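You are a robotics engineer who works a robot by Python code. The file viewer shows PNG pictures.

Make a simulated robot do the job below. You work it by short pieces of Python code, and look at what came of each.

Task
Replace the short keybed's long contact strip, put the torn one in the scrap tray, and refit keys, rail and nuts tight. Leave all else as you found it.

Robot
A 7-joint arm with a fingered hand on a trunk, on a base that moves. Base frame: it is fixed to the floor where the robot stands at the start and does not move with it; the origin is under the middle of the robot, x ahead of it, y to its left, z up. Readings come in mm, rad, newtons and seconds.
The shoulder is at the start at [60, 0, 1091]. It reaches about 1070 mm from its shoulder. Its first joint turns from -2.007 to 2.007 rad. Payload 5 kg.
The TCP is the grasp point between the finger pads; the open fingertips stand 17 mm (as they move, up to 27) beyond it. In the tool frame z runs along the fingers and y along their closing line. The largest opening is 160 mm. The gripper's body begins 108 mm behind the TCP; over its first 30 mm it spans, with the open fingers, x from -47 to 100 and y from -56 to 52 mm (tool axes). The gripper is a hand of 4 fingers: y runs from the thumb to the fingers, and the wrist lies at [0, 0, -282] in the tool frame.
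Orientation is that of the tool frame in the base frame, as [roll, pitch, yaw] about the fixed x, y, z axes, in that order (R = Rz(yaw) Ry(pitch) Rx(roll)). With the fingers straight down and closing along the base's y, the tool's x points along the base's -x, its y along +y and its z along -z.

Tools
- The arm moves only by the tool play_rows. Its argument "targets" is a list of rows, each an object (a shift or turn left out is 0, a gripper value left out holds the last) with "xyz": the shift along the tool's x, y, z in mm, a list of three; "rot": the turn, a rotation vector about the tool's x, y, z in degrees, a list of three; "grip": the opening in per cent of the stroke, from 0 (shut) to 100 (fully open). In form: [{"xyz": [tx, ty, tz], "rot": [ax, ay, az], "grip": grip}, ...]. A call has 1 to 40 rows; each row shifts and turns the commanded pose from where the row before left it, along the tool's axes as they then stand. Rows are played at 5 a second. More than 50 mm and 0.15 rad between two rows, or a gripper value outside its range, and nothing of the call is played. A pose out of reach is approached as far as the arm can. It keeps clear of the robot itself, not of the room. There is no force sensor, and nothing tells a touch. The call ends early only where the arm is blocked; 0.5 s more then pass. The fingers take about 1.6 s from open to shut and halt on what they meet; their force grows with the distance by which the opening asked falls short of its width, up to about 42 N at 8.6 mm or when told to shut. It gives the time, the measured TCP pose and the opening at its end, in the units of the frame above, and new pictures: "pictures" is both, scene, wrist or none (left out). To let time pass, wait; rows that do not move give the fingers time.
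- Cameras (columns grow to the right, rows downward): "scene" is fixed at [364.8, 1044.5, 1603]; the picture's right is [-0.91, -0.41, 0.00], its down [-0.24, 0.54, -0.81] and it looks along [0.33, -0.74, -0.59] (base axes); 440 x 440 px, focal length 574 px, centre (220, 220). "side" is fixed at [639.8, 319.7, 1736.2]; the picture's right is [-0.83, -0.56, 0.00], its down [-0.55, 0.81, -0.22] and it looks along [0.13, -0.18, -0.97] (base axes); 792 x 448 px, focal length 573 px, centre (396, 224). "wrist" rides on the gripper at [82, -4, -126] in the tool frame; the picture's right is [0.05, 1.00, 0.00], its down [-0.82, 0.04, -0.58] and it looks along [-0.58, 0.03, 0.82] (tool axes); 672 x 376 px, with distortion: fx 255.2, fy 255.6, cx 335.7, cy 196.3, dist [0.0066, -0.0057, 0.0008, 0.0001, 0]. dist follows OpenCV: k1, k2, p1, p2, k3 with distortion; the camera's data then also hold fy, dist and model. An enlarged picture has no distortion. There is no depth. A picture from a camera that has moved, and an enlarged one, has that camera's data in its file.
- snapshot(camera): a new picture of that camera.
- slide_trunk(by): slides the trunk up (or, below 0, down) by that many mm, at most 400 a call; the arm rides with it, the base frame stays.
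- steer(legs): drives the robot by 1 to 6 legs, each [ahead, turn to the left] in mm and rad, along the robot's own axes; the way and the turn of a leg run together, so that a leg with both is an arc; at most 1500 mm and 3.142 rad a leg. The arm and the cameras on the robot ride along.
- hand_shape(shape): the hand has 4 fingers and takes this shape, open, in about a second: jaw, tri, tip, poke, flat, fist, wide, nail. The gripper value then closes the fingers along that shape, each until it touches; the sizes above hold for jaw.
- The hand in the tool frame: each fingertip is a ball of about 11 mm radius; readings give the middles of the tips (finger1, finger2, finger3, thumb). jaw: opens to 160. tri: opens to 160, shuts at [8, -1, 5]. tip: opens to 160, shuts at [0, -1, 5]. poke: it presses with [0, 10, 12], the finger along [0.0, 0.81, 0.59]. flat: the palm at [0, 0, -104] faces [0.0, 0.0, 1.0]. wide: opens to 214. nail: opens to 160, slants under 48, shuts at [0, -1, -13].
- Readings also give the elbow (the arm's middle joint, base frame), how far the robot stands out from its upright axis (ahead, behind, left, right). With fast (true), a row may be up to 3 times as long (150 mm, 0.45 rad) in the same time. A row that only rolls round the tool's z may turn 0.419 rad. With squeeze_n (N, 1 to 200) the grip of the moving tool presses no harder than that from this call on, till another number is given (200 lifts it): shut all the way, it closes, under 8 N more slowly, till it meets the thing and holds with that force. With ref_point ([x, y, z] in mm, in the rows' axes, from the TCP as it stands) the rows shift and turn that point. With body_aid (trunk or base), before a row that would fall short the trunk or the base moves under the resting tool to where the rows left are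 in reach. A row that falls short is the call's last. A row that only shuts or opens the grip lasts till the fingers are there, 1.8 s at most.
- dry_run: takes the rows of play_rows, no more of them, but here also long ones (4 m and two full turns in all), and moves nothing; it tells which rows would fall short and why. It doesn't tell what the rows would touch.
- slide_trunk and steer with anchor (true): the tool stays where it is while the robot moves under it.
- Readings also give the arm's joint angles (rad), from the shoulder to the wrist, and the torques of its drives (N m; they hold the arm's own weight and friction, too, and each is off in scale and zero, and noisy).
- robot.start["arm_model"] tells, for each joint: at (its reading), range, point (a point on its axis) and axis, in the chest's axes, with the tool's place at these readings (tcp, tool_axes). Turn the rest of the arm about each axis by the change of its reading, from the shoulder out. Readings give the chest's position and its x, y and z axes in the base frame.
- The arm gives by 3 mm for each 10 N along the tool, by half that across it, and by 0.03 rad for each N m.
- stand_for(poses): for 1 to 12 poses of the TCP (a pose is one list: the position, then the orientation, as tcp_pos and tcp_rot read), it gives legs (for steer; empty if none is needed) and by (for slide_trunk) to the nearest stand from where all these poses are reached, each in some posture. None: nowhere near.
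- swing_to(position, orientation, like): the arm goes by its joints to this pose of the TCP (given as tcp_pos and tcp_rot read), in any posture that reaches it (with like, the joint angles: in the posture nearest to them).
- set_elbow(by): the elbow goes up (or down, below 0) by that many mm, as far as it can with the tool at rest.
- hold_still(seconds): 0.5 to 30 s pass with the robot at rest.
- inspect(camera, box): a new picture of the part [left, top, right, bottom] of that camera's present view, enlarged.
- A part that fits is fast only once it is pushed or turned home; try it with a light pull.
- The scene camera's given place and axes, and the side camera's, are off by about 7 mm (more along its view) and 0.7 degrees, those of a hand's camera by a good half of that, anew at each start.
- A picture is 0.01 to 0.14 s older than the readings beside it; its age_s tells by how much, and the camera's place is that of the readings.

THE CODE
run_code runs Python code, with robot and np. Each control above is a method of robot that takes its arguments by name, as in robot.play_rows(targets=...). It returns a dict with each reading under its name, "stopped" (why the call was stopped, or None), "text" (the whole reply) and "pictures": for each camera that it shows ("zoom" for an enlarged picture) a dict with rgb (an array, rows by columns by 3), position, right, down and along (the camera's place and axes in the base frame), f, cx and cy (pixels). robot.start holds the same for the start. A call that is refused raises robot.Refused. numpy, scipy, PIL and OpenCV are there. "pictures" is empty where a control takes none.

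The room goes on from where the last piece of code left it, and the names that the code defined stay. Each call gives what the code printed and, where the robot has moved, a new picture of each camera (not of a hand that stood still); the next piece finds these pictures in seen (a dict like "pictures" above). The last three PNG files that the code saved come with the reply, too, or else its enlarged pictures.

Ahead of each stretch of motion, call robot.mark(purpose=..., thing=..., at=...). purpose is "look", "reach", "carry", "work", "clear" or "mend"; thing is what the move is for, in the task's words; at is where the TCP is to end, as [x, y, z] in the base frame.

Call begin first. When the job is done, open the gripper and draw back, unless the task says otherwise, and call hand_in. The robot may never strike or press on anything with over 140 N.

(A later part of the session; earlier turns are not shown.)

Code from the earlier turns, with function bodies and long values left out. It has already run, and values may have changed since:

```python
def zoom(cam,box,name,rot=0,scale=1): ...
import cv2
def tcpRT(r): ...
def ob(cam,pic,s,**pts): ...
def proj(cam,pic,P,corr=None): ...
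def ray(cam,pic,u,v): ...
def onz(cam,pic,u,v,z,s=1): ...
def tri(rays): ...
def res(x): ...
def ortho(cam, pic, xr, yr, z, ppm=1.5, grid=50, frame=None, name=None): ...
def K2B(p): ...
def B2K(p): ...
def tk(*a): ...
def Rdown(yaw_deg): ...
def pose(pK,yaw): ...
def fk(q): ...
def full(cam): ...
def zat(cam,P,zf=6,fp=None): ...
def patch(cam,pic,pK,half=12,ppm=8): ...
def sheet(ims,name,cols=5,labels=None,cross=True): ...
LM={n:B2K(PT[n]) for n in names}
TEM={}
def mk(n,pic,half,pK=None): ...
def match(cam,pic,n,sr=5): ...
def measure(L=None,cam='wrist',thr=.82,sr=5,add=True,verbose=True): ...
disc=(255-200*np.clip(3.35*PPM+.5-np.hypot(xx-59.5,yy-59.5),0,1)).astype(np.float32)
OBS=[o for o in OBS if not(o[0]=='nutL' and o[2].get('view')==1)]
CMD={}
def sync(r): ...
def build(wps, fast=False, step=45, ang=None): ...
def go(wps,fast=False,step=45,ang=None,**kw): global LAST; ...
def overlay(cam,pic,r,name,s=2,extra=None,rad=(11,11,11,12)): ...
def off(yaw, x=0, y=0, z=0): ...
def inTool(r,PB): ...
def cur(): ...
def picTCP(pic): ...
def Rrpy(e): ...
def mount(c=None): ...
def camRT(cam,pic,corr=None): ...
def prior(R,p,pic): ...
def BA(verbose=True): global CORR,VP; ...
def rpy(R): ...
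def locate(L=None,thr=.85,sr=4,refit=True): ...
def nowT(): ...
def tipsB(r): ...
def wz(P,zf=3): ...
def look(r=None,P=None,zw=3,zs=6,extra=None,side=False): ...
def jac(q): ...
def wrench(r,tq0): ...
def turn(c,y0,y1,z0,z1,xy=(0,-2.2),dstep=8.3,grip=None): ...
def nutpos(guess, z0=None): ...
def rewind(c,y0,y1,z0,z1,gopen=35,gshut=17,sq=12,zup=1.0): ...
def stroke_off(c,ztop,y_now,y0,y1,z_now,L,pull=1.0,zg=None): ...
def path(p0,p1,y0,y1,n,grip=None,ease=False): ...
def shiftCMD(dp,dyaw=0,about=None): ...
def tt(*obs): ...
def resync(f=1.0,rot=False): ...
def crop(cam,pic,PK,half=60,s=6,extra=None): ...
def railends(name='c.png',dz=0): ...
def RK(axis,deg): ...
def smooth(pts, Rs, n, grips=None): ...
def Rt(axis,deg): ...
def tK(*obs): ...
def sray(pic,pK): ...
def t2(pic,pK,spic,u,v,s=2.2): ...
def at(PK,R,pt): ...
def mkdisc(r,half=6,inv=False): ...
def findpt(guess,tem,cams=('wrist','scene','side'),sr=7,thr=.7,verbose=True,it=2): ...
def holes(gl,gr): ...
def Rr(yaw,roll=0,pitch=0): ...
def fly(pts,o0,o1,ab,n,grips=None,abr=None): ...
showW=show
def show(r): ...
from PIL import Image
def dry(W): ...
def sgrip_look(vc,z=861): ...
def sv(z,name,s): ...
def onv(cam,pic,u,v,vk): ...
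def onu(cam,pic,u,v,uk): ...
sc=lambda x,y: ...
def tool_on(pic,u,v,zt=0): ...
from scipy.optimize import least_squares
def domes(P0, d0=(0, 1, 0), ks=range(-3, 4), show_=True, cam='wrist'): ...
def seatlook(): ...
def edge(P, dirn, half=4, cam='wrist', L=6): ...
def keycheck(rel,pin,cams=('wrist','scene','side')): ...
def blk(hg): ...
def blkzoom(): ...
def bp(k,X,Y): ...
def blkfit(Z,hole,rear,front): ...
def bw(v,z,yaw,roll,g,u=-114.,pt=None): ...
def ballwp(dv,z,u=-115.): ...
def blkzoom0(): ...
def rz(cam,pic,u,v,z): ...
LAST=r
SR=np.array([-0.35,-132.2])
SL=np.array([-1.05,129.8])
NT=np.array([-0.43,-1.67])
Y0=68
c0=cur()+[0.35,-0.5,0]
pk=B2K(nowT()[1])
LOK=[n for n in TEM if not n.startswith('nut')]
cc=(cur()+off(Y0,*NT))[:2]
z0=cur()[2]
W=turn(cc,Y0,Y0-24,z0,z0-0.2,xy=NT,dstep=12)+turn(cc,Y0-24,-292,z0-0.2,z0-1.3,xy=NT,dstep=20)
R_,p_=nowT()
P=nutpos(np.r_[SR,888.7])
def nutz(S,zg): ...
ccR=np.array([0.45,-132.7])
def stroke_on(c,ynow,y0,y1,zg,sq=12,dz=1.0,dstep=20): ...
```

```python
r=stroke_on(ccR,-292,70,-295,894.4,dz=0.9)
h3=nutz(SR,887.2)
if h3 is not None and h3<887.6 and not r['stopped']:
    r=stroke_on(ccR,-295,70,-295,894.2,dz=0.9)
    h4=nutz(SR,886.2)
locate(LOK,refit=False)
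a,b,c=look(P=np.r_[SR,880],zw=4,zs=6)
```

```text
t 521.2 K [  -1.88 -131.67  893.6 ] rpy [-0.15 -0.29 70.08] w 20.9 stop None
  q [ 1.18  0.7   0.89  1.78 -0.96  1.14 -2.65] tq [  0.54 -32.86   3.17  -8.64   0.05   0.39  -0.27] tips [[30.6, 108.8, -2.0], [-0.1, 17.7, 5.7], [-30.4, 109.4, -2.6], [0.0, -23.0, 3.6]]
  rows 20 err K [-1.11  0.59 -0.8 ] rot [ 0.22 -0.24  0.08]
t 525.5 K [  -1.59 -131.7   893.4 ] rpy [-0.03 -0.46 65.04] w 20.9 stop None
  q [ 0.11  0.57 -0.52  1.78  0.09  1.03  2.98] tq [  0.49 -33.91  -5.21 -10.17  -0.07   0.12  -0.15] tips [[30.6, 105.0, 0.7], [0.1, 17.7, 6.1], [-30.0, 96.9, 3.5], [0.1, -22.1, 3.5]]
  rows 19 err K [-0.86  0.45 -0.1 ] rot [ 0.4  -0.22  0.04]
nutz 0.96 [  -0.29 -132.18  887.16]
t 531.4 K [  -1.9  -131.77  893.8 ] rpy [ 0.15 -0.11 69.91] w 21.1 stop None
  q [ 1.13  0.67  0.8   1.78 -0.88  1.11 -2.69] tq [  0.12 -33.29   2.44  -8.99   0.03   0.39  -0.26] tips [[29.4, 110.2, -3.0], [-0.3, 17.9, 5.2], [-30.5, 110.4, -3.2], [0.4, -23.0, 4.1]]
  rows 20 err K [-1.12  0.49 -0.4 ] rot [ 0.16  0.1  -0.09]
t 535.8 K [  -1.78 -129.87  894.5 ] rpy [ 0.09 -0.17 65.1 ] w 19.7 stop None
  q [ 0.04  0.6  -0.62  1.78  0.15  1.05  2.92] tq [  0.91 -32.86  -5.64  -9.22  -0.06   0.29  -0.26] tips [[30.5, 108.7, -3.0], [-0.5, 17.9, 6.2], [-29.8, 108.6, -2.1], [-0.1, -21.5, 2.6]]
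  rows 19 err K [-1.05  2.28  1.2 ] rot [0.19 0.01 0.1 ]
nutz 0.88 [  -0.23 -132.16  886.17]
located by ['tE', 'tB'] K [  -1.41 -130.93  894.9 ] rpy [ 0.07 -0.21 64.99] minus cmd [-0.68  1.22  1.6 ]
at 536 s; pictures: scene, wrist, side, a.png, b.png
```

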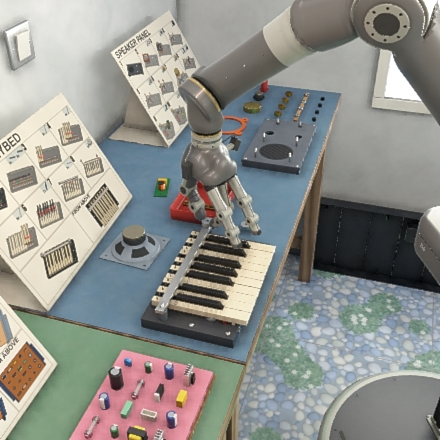

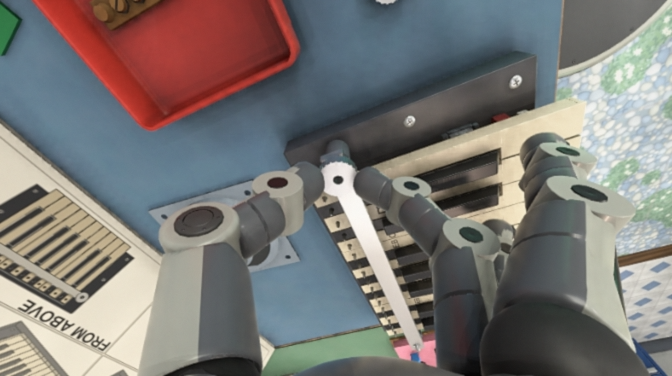

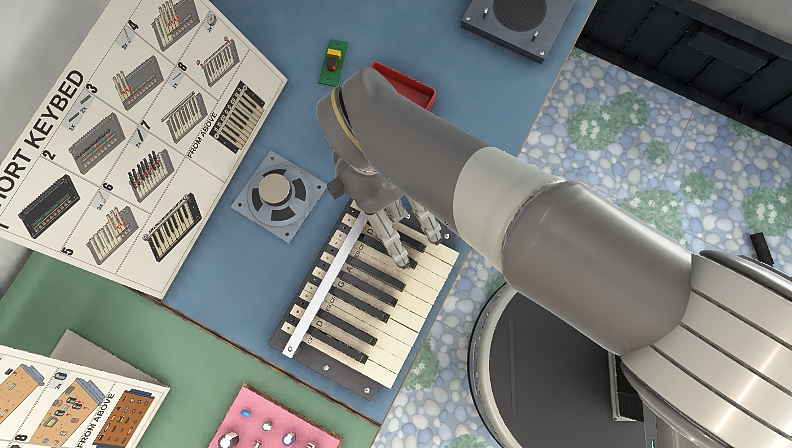

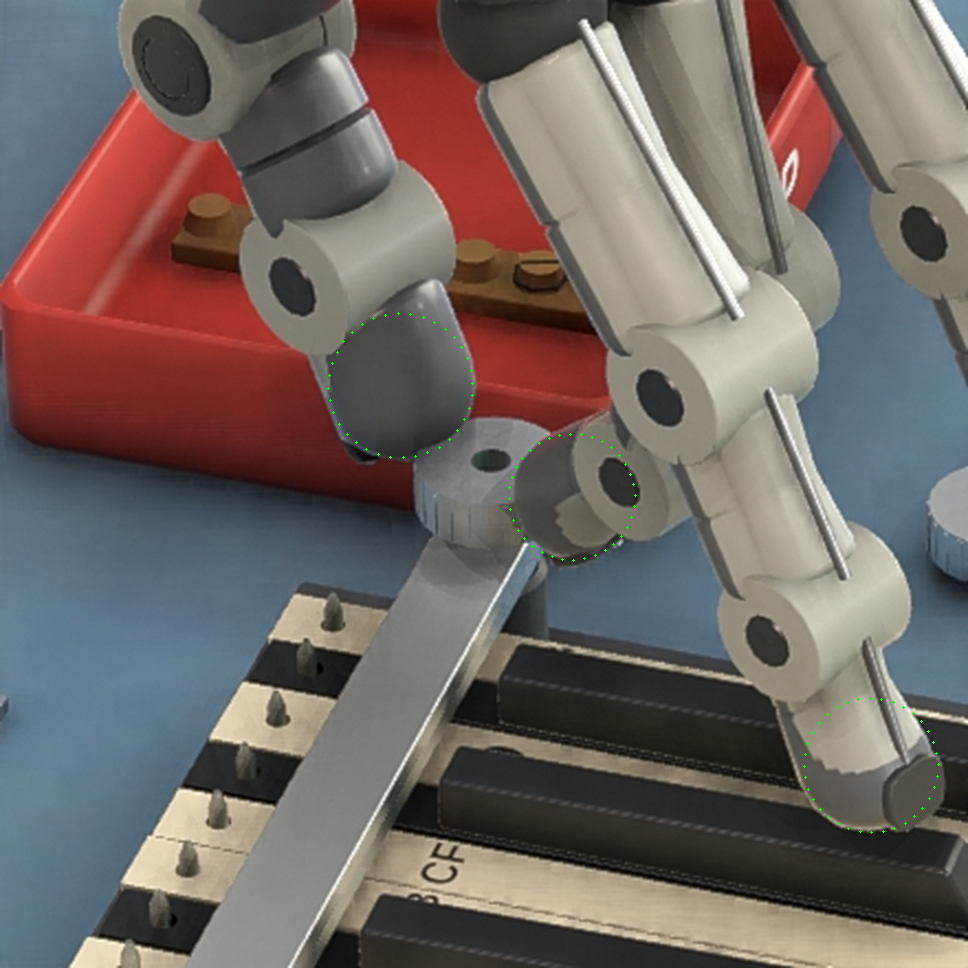

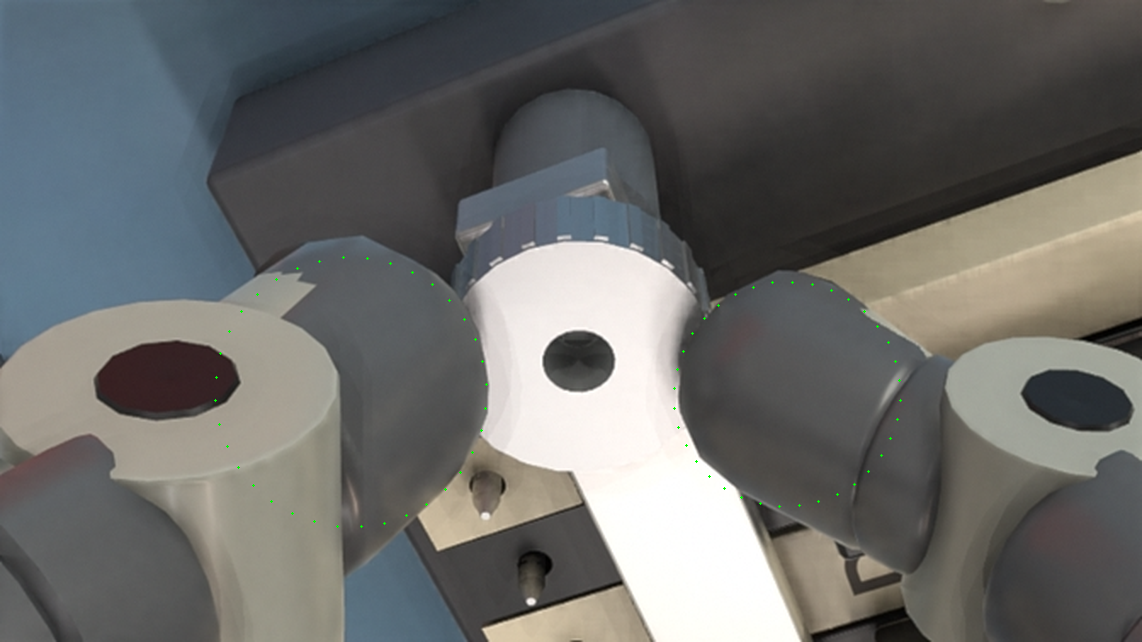

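```python
zg=892.4
rewind(ccR,-295,70,cur()[2],zg,sq=22,zup=1.2)
print(nutz(SR,886.1))
r=go(turn(ccR,70,-190,zg,zg-0.8,xy=(0,-1.3),dstep=20),fast=True)
y=-190; z=zg-0.8; tq=[r['joint torques'][6]]
while y>-295 and abs(tq[-1]+0.24)<0.2:
    r=go(turn(ccR,y,y-35,z,z-0.1,xy=(0,-1.3),dstep=12),fast=True); y-=35; z-=0.1; tq.append(r['joint torques'][6])
print(y,tq); nutz(SR,885.4); locate(LOK,refit=False)
a,b,c=look(P=np.r_[SR,880],zw=4,zs=6)
```

```text
t 541.7 K [  -3.61 -130.06  897.5 ] rpy [ 0.21 -0.06 69.85] w 16.3 stop None
  q [ 1.09  0.64  0.75  1.78 -0.82  1.1  -2.72] tq [  0.86 -27.8    0.34  -8.93  -0.5   -0.89  -0.25] tips [[30.4, 110.0, -2.5], [0.6, 10.9, 3.0], [-31.0, 109.7, -3.5], [-0.7, -13.5, 0.7]]
  rows 20 err K [-2.84  2.19  5.1 ] rot [ 0.12  0.17 -0.15]
nutz 0.47 [  -0.46 -132.24  885.98]
885.9764677623626
t 544.8 K [  -1.48 -133.43  896.6 ] rpy [ -0.49  -0.11 170.  ] w 16.1 stop None
  q [ 0.37  0.52 -0.2   1.78 -0.13  1.    1.32] tq [  1.41 -29.41  -4.44  -9.23  -0.41  -0.95  -0.2 ] tips [[30.2, 120.2, -11.0], [0.4, 19.6, 7.1], [-30.0, 120.1, -10.5], [0.4, -22.2, 4.8]]
  rows 13 err K [-1.71  0.55  5.  ] rot [0.5  0.03 0.  ]
t 545.7 K [  -1.93 -132.07  894.4 ] rpy [ -0.49   0.   134.94] w 15.6 stop None
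  q [ 0.26  0.54 -0.33  1.78 -0.04  1.    1.87] tq [  0.83 -32.56  -4.75  -8.77  -0.28  -0.13  -0.15] tips [[30.2, 120.2, -11.0], [0.1, 20.4, 8.3], [-30.0, 120.1, -10.5], [0.2, -22.5, 4.9]]
  rows 3 err K [-1.46  1.55  2.9 ] rot [ 0.35 -0.35 -0.06]
t 546.7 K [  -1.89 -132.57  893.3 ] rpy [-0.32 -0.34 99.76] w 15.2 stop None
  q [ 0.14  0.56 -0.48  1.78  0.07  1.02  2.39] tq [  1.5  -32.09  -4.82  -8.94  -0.28   0.23  -0.19] tips [[30.2, 120.2, -11.0], [0.2, 18.6, 7.2], [-30.0, 121.4, -12.0], [0.2, -23.8, 5.2]]
  rows 3 err K [-1.06  0.35  1.9 ] rot [ 0.39 -0.26 -0.24]
t 547.9 K [  -1.57 -132.41  892.9 ] rpy [-0.03 -0.4  64.87] w 15.2 stop None
  q [-0.    0.62 -0.68  1.78  0.21  1.06  2.88] tq [  0.88 -33.35  -5.54  -8.68  -0.13   0.62  -0.27] tips [[30.2, 120.2, -11.0], [0.2, 18.6, 7.2], [-30.0, 119.8, -11.5], [0.2, -23.8, 5.2]]
  rows 3 err K [-0.84 -0.26  1.6 ] rot [ 0.35 -0.2  -0.13]
-295 [-0.2, -0.15, -0.19, -0.27]
nutz 0.97 [  -0.3  -132.18  886.  ]
located by ['tE', 'tB'] K [  -1.83 -131.46  893.07] rpy [-0.04 -0.44 64.83] minus cmd [-1.1   0.69  1.77]
at 548 s; pictures: scene, wrist, side, a.png, b.png
```

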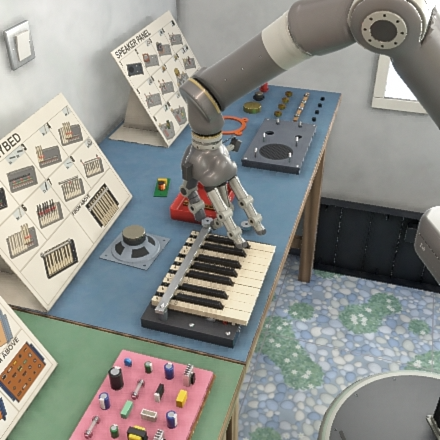

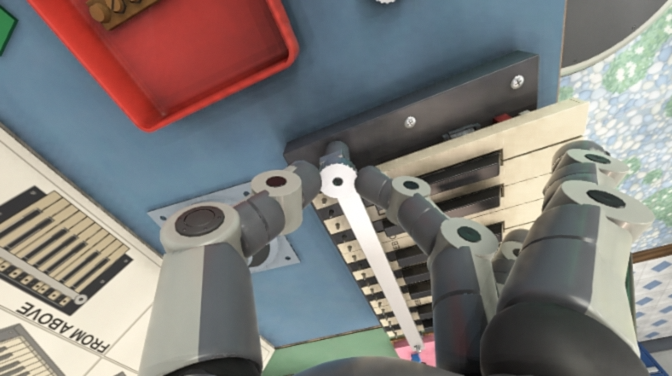

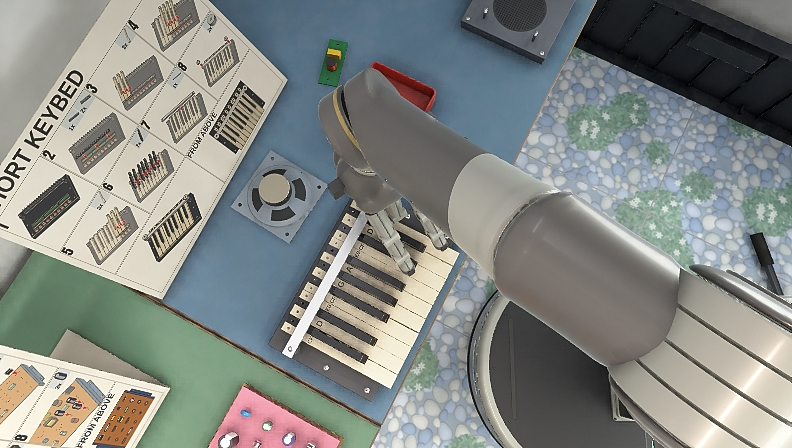

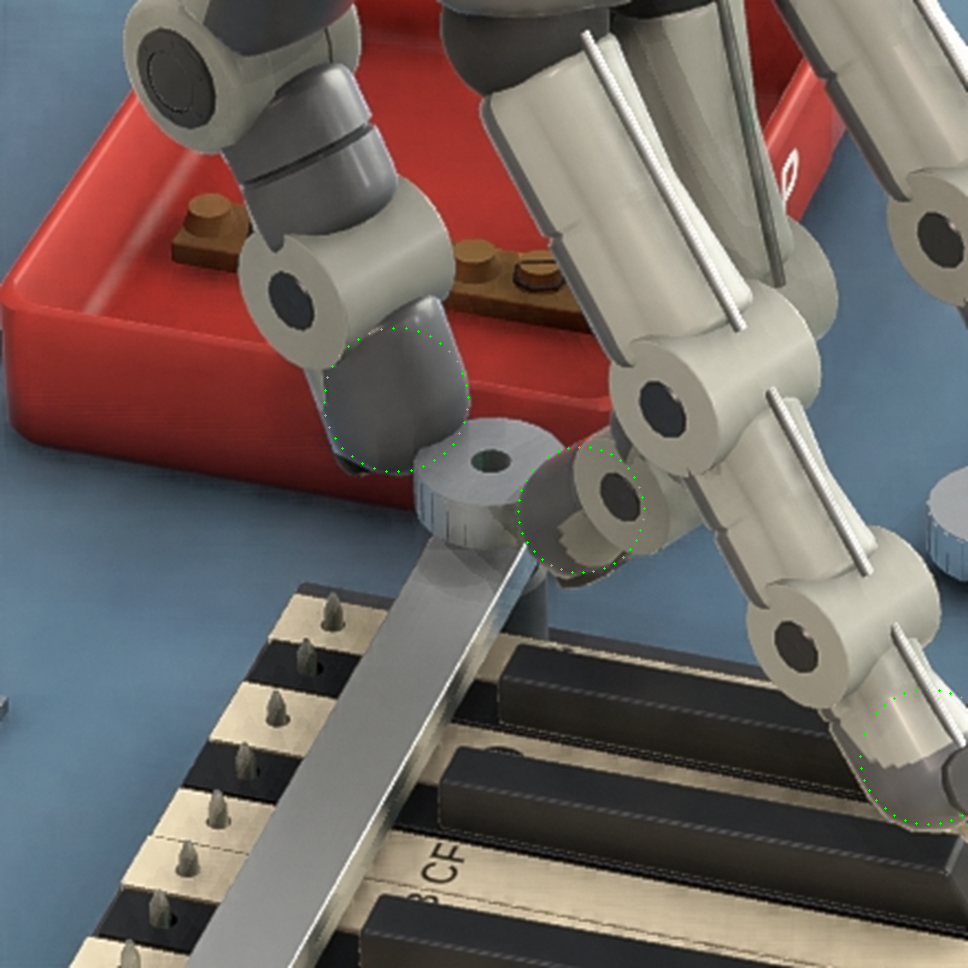

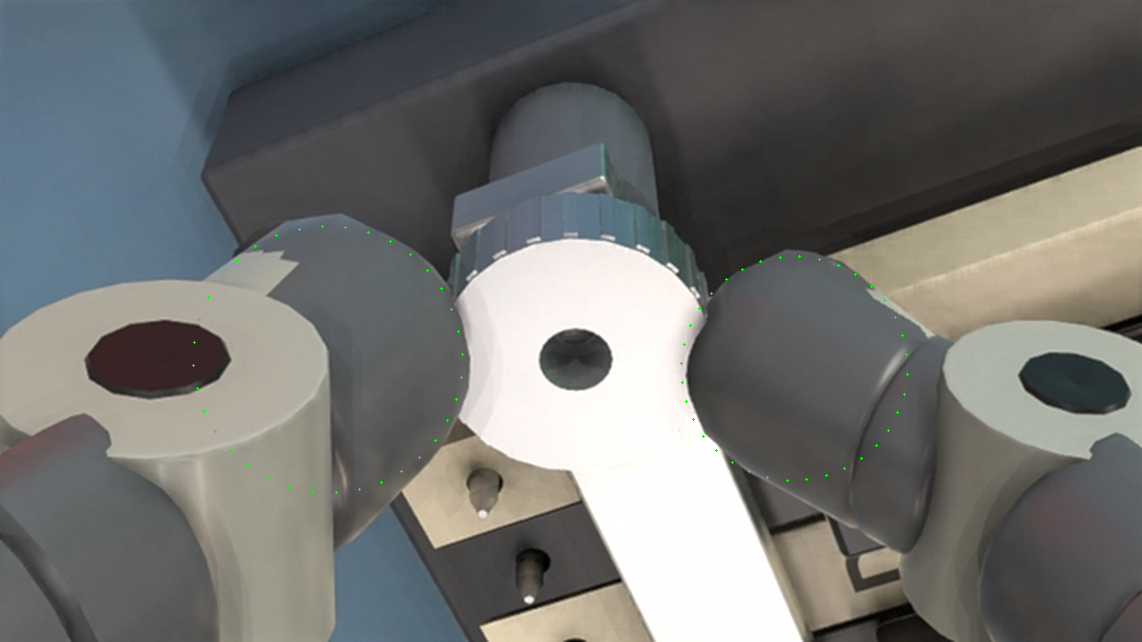

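```python
print({k:LM[k] for k in LM if k.startswith('nut')})
for o in OBS:
    if o[0].startswith('nut') and o[1] in('scene',):
        S=SR if o[0]=='nutR' else SL
        G=np.r_[S,885.]; print(o[0],o[1],o[2]['f'],B2K(tri([ray(o[1],o[2],o[3],o[4]),(K2B(G),np.array([0,0,1.]))])))
        if o[0]=='nutR': OR_=o
print(len([o for o in OBS if o[0].startswith('nut')]),[ (o[0],o[1],o[2].get('view')) for o in OBS if o[0].startswith('nut')])
z=zat('scene',K2B(np.r_[SR,880]),6)
sheet([np.asarray(crop('scene',p,np.r_[SR,879],50,5,[])) for p in (OR_[2],z)],'a.png',2,cross=False)
```

```text
{'nutL': array([ -1.14, 129.83, 886.35]), 'nutR': array([  -0.41, -132.02,  886.33])}
nutL scene 3457.1 [ -0.92 129.86 886.5 ]
nutR scene 3457.1 [  -0.28 -132.17  886.26]
12 [('nutL', 'scene', None), ('nutR', 'scene', None), ('nutR', 'wrist', 0), ('nutL', 'side', None), ('nutR', 'side', None), ('nutL', 'wrist', 2), ('nutR', 'wrist', 2), ('nutL', 'wrist', 3), ('nutL', 'wrist', 4), ('nutL', 'wrist', 5), ('nutR', 'wrist', 18), ('nutR', 'wrist', 87)]
at 548 s; pictures: a.png
```

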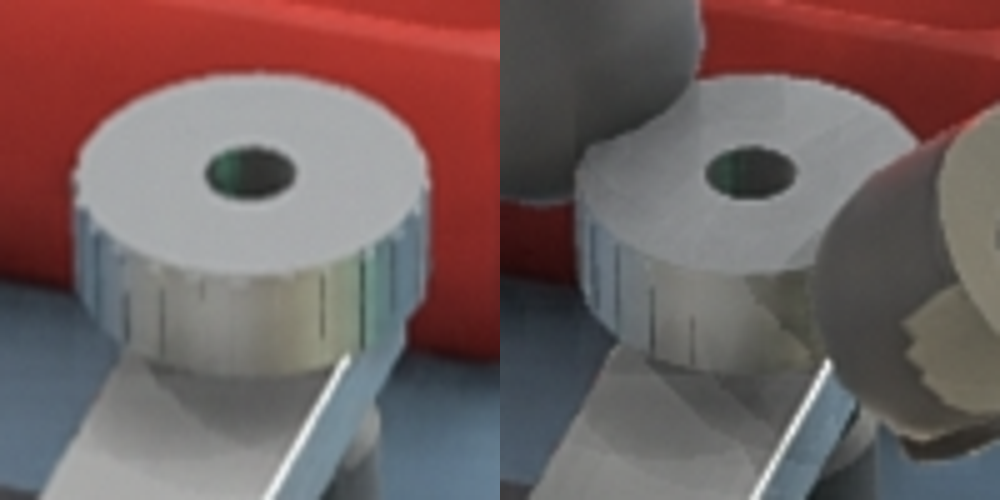

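```python
def holez(pic,S,zg=886.2,cam='scene'):
    # sub-pixel centre of the nut's bore, and the height at which it meets the stud axis
    o=ortho(cam,pic,(S[0]-6,S[0]+6),(S[1]-6,S[1]+6),zg,20,0,K2B); g=np.asarray(o.convert('L')).astype(float)
    yy,xx=np.mgrid[:240,:240]; rr=np.hypot(yy-119.5,xx-119.5); bg=np.median(g[(rr>85)&(rr<105)]); 
    from scipy.ndimage import map_coordinates,gaussian_filter
    gs=gaussian_filter(g,2); pts=[]
    for a in np.radians(np.arange(0,360,6)):
        s=np.arange(35,95,.25); v=map_coordinates(gs,[119.5+s*np.sin(a),119.5+s*np.cos(a)],order=1); d=np.gradient(v); i=d.argmax(); pts.append((s[i]*np.cos(a),s[i]*np.sin(a)))
    pts=np.array(pts); f=least_squares(lambda x:np.hypot(*(pts-x[:2]).T)-x[2],[0,0,63],loss='soft_l1').x
    G=np.array([S[0]-f[1]/20,S[1]-f[0]/20,zg]); P=B2K(tri([ray(cam,pic,*proj(cam,pic,K2B(G))),(K2B(np.r_[S,zg]),np.array([0,0,1.]))]))
    return np.round(P,2),round(f[2]/10,2)
print('start',holez(OR_[2],SR)); 
for i in range(3): print('now',holez(zat('scene',K2B(np.r_[SR,880+i]),6),SR))
OL_=[o for o in OBS if o[0]=='nutL' and o[1]=='scene'][0]; print('left start',holez(OL_[2],SL))
```

```text
start (array([  -0.3 , -132.18,  886.18]), np.float64(6.49))
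now (array([  -0.29, -132.18,  886.02]), np.float64(6.58))
now (array([  -0.29, -132.18,  886.03]), np.float64(6.58))
now (array([  -0.29, -132.18,  886.04]), np.float64(6.58))
left start (array([ -1.01, 129.82, 886.29]), np.float64(6.58))
at 548 s; pictures: 2790_zoom.png, 2791_zoom.png, 2792_zoom.png
```

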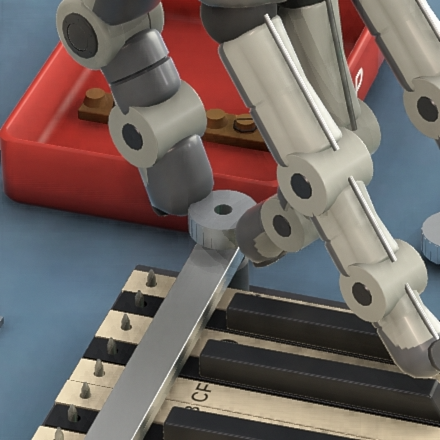

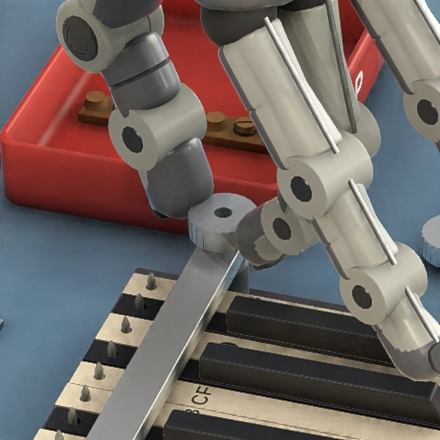

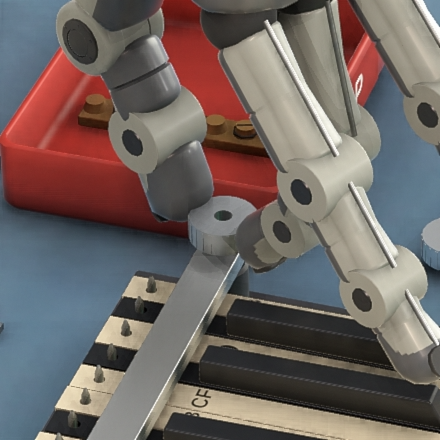

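```python
z=zat('scene',K2B(np.r_[SR,880]),6)
def shift(P,h=6):
    g=[np.asarray(ortho('scene',p,(P[0]-h,P[0]+h),(P[1]-h*1.6,P[1]+h*1.6),P[2],12,0,K2B).convert('L')).astype(np.float32) for p in (OR_[2],z)]
    w=np.eye(2,3,dtype=np.float32)
    cc_,w=cv2.findTransformECC(g[0],g[1],w,cv2.MOTION_TRANSLATION,(3,100,1e-5),None,5)
    return round(cc_,3),np.round([-w[1,2]/12,-w[0,2]/12],2)
for n,P in dict(pinE2=(19.4,-106,866),pinD2=(19.4,-79.5,866),pinC2=(19.4,-53,866),blk=(-15,-92.7,872),blk2=(-15,-66.7,872),hole=(-0.3,-132.2,886.1),tray=(60,-197,855)).items():
    try: print(n,shift(np.array(P)))
    except Exception as e: print(n,'E')
sheet([np.asarray(p['rgb']).astype(np.uint8) for p in (OR_[2],z)],'a.png',2,cross=False)
```

```text
pinE2 (0.986, array([-0.05,  0.27], dtype=float32))
pinD2 (0.984, array([ 0.13, -0.37], dtype=float32))
pinC2 (0.983, array([ 0.  , -0.08], dtype=float32))
blk (0.901, array([0.58, 0.38], dtype=float32))
blk2 (0.942, array([ 0.1 , -0.43], dtype=float32))
hole (0.977, array([-0.06,  0.17], dtype=float32))
tray (0.762, array([-8.27,  1.58], dtype=float32))
at 548 s; pictures: a.png
```

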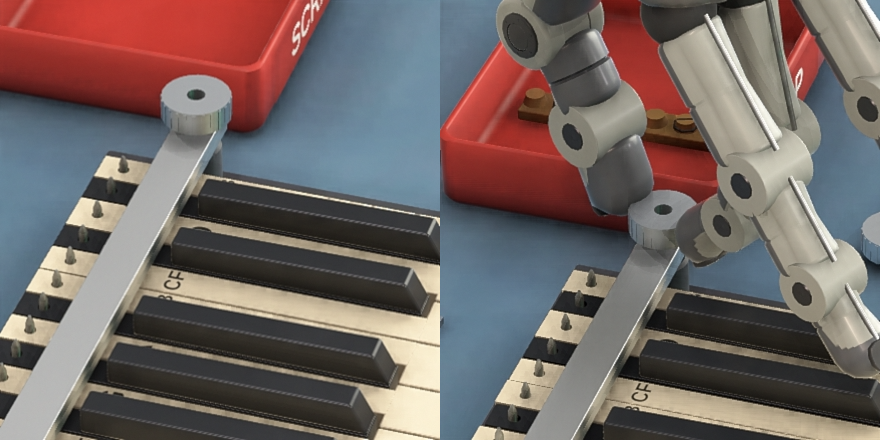

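```python
p0=OR_[2]; sc_=p0['f']/574; l=220-p0['cx']/sc_; t=220-p0['cy']/sc_; w=440/sc_; BOXR=[round(l),round(t),round(l+w),round(t+w)]; print(l,t,w,BOXR)
print('same box',holez(robot.inspect(camera='scene',box=BOXR)['pictures']['zoom'],SR))
zg=890.2
pe=np.r_[ccR,zg]-off(-240,y=-1.3)
Wr=[(None,None,32,1)]+turn(ccR,-295,-240,892,zg+0.4,xy=(0,-1.3),dstep=19,grip=35)+[(pe,-240,31,1),(pe,-240,31,1),(None,None,15,1)]
r=go(Wr,fast=True,ang=25,squeeze_n=25)
locate(LOK,refit=False)
K0=wz(K2B(np.r_[SR,884]),6); sv(K0,'a.png',1.5)
```

```text
174.97127650342773 204.99042550114257 73.05545110063348 [175, 205, 248, 278]
same box (array([  -0.3 , -132.18,  885.97]), np.float64(6.58))
t 551.2 K [  -0.92 -132.89  892.1 ] rpy [  0.09   0.06 119.53] w 21.5 stop None
  q [ 0.16  0.57 -0.46  1.78  0.05  1.01  2.07] tq [  0.91 -34.83  -5.24  -9.4   -0.27   0.12  -0.32] tips [[30.6, 106.8, -1.4], [-0.1, 18.6, 4.3], [-29.4, 107.7, -2.4], [0.4, -21.4, 3.2]]
  rows 7 err K [-0.24  0.46  1.9 ] rot [-0.1   0.05 -0.47]
located by ['tE', 'tB'] K [  -1.33 -132.42  891.63] rpy [  0.01   0.07 119.6 ] minus cmd [-0.65  0.93  1.43]
at 551 s; pictures: scene, wrist, side, a.png
```

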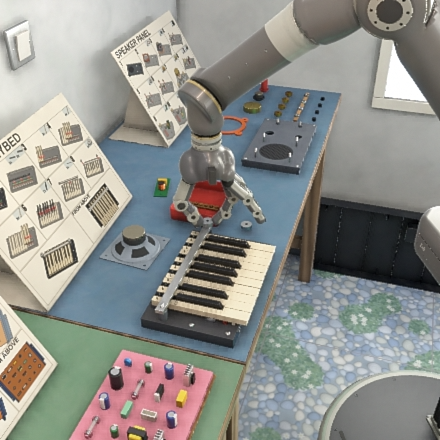

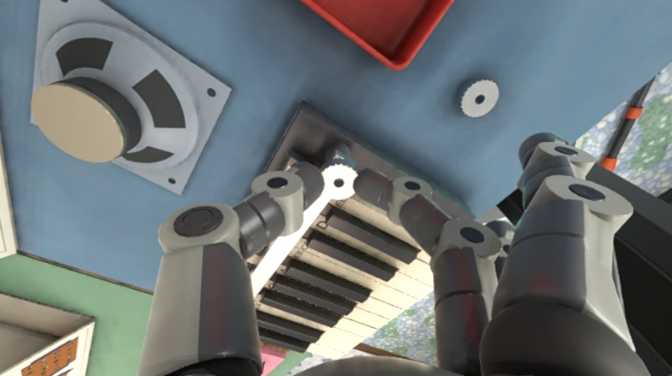

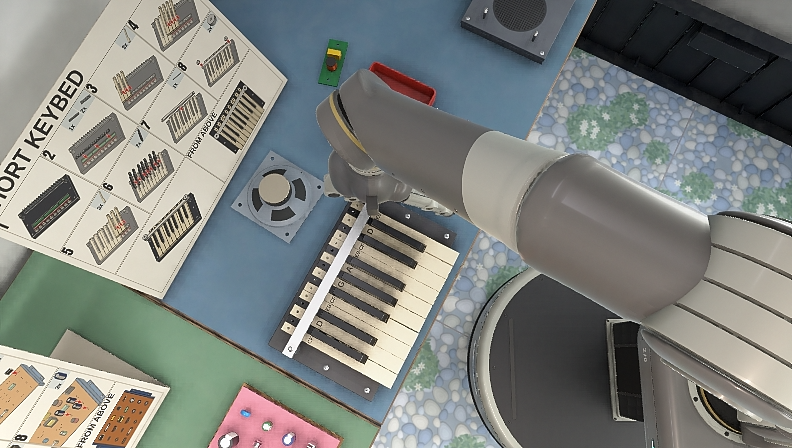

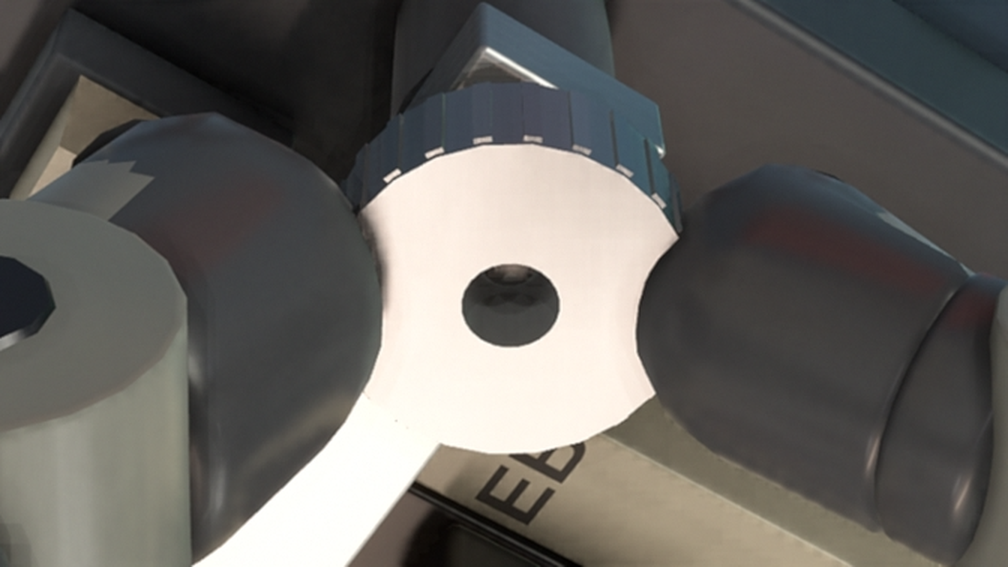

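```python
KS=[K0]; y=-240
for d in (7,20,20):
    r=go(turn(ccR,y,y-d,zg,zg,xy=(0,-1.3),dstep=7)); y-=d
    R_,p_=nowT(); KS.append(wz(p_+R_@np.array([0,-1.3,8.]),6))
    print(holez(robot.inspect(camera='scene',box=BOXR)['pictures']['zoom'],SR))
sheet([np.asarray(k['rgb']).astype(np.uint8)[20:330,150:520] for k in KS],'a.png',2,cross=False)
im=Image.open('a.png'); im.resize((im.width*3//2,im.height*3//2),Image.LANCZOS).save('a.png')
```

```text
t 551.9 K [  -0.83 -133.    892.  ] rpy [ -0.15   0.   112.77] w 21.7 stop None
  q [ 0.14  0.57 -0.49  1.78  0.07  1.02  2.17] tq [  0.14 -33.62  -5.13  -9.65  -0.09   0.25  -0.19] tips [[29.2, 95.4, 4.1], [-0.1, 18.6, 4.3], [-29.9, 95.7, 4.3], [0.4, -21.4, 3.2]]
  rows 1 err K [-0.08  0.21  1.8 ] rot [ 0.06 -0.14 -0.23]
(array([  -0.29, -132.18,  885.96]), np.float64(6.55))
t 552.9 K [  -2.61 -131.89  897.5 ] rpy [-0.15  0.06 92.94] w 19.4 stop None
  q [ 0.08  0.58 -0.56  1.78  0.11  1.04  2.47] tq [  0.14 -25.7   -4.4   -7.62   0.21  -0.8   -0.16] tips [[29.2, 95.4, 4.1], [-0.5, 12.3, 3.3], [-29.9, 95.7, 4.3], [0.1, -14.5, 0.0]]
  rows 3 err K [-1.77  0.88  7.3 ] rot [-0.05 -0.15 -0.06]
(array([  -0.31, -132.19,  885.95]), np.float64(6.5))
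t 554.1 K [  -3.23 -130.21  897.8 ] rpy [-0.21 -0.23 73.29] w 18.0 stop None
  q [ 0.01  0.6  -0.66  1.78  0.17  1.07  2.76] tq [  0.59 -23.94  -4.64  -7.42   0.32  -0.38  -0.07] tips [[29.2, 95.4, 4.1], [-0.2, 12.1, 3.4], [-29.8, 95.1, 4.0], [0.1, -13.1, 1.5]]
  rows 3 err K [-2.43  2.11  7.6 ] rot [ 0.16 -0.26  0.29]
(array([  -0.1 , -132.11,  885.95]), np.float64(6.16))
at 554 s; pictures: scene, wrist, side, a.png
```

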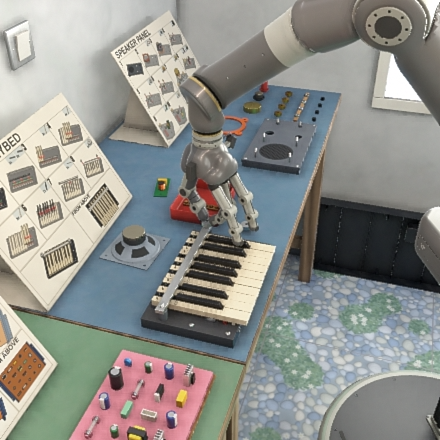

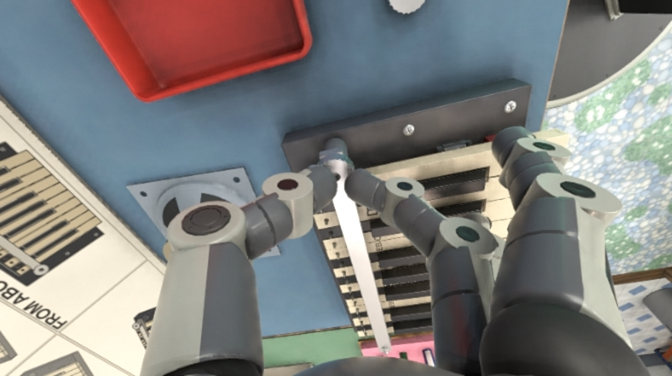

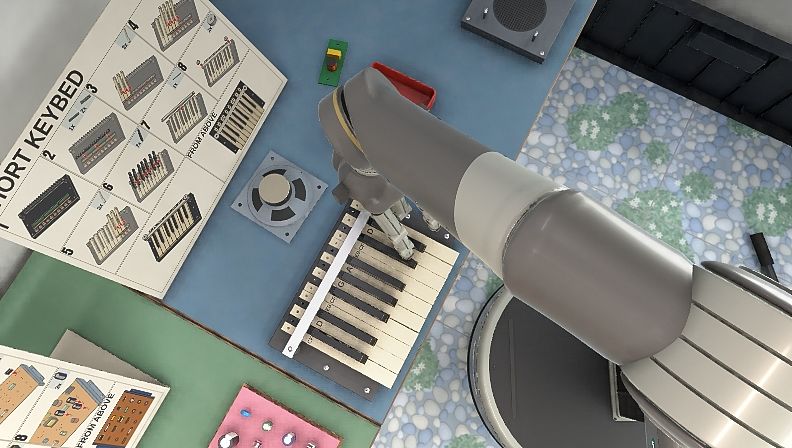

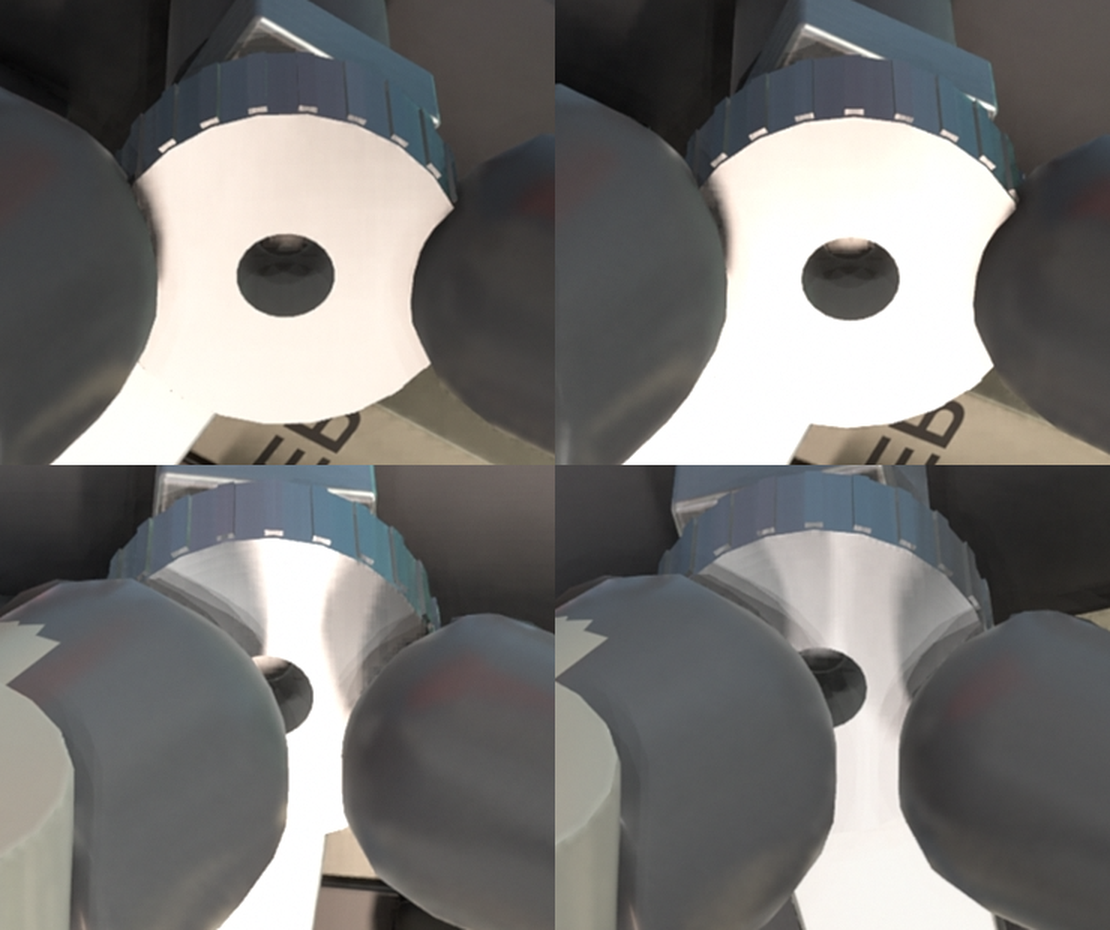

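```python
print(LAST['time'],cur(),CMD['g'],rpy(CMD['R']))
print(holez(robot.inspect(camera='scene',box=BOXR)['pictures']['zoom'],SR))
a,b,c=look(P=np.r_[SR,880],zw=4,zs=6)
def turnr(c,y0,y1,z0,z1,roll,dstep=8.3,grip=None,r0=None):
    n=int(np.ceil(abs(y1-y0)/dstep)); W=[]; r0=roll if r0 is None else r0
    for i in range(1,n+1):
        Rq=Rr(y0+(y1-y0)*i/n,r0+(roll-r0)*i/n); W.append((at(np.r_[c,z0+(z1-z0)*i/n-4],Rq,[0,-1.3,4]),Rq,grip,1))
    return W
Wr=[(None,None,35,1)]+turnr(ccR,-287,-241,890.2,888.0,2,dstep=16,grip=35,r0=0)
Wr+=[(None,None,31,1)]
showW(Wr); print(robot.dry_run(targets=build(Wr,fast=True)[0])['text'][:100])
```

```text
554.1 [  -0.79 -132.32  890.2 ] 15 [ 0.  0. 73.]
(array([  -0.12, -132.12,  885.95]), np.float64(6.08))
[  -0.8 -132.3  890.2] 0.0 0.0 35
[  -0.8 -132.7  889.5] 0.8 15.3 35
[  -0.7 -133.   888.8] 0.8 15.3 35
[  -0.6 -133.3  888. ] 0.8 15.3 35
[  -0.6 -133.3  888. ] 0.0 0.0 31
every row is in reach
fingertips at the last pose, as now bent (base frame): [[742.0, 59.0, 888.0],
at 554 s; pictures: scene, wrist, side, a.png, b.png
```

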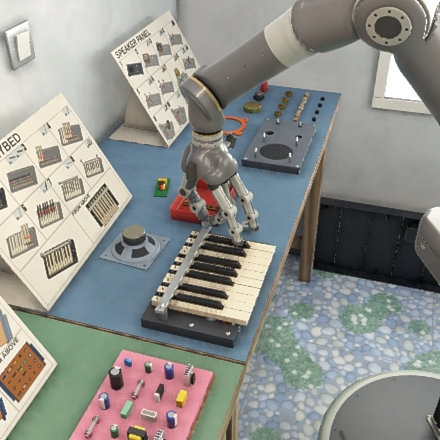

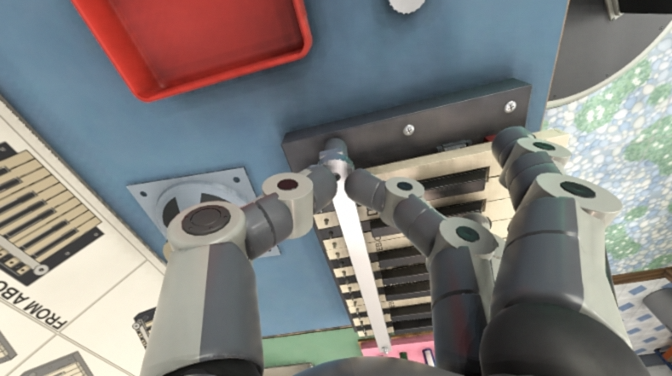

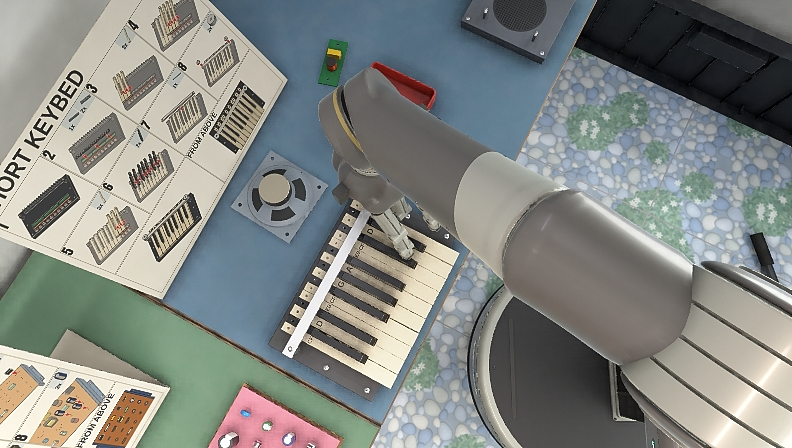

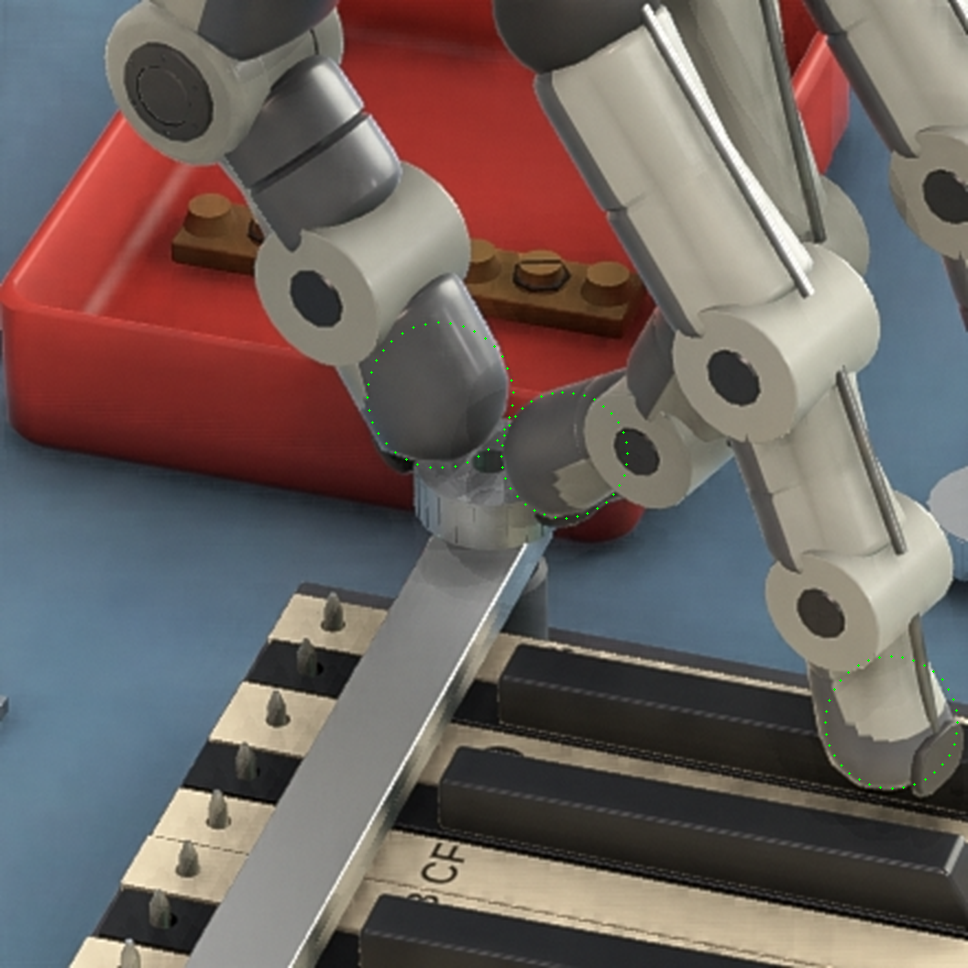

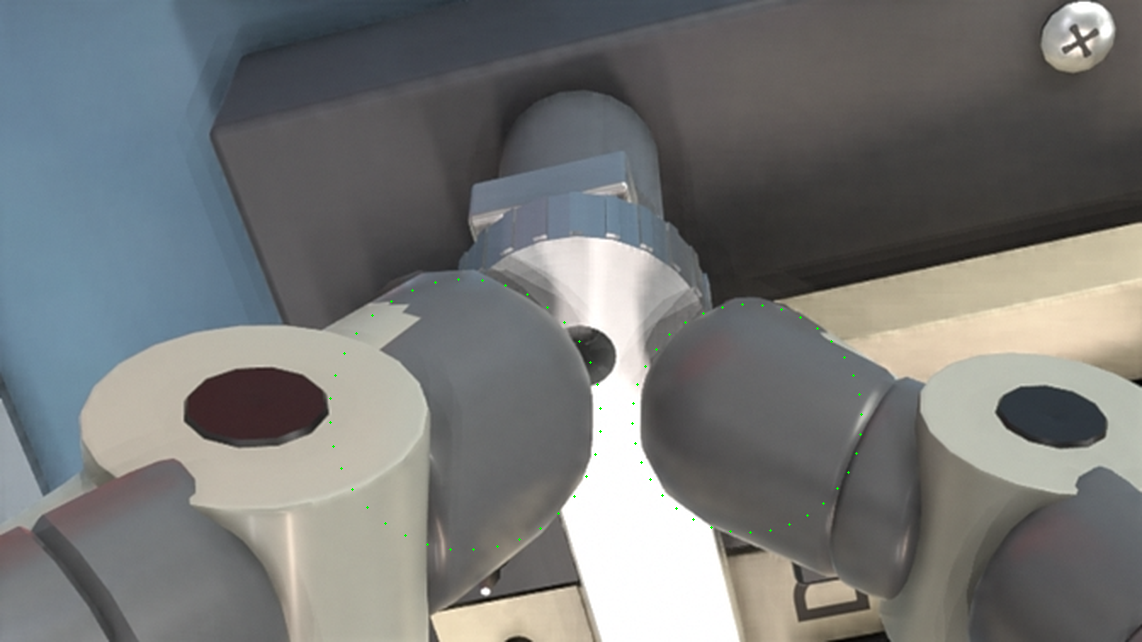

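```python
robot.mark(purpose='mend',thing='right nut',at=K2B(np.r_[SR,888.]).tolist())
Wr=[(cur()+[0,0,5],None,24,1),(None,None,35,1)]+turnr(ccR,-287,-242,894,888.0,2,dstep=16,grip=35,r0=0)+[(None,None,31,1)]
r=go(Wr,fast=True)
locate(LOK,refit=False); R_,p_=nowT(); print('nut in tool',(K2B(np.r_[SR,885.97])-p_)@R_,B2K(tipsB(r)))
a,b,c=look(P=np.r_[SR,880],zw=4,zs=6)
```

```text
t 556.2 K [   0.19 -132.01  891.  ] rpy [  1.98   0.06 118.09] w 28.7 stop None
  q [ 0.16  0.59 -0.45  1.75  0.    1.06  2.11] tq [  0.37 -34.95  -4.93  -9.86  -0.13   0.28  -0.19] tips [[30.2, 121.3, -11.9], [0.6, 23.4, 5.5], [-29.7, 120.8, -11.3], [0.7, -27.4, 4.2]]
  rows 6 err K [0.76 1.24 2.96] rot [-0.04 -0.04  0.09]
located by ['tE', 'tB'] K [  -1.63 -132.31  889.96] rpy [  2.     0.09 118.16] minus cmd [-1.05  0.94  1.92]
nut in tool [ 0.5  -1.31  3.95] [[ -93.9  -215.92  906.14]
 [ -22.13 -143.97  885.29]
 [-121.75 -162.88  905.43]
 [  22.72 -120.08  884.81]]
at 556 s; pictures: scene, wrist, side, a.png, b.png
```

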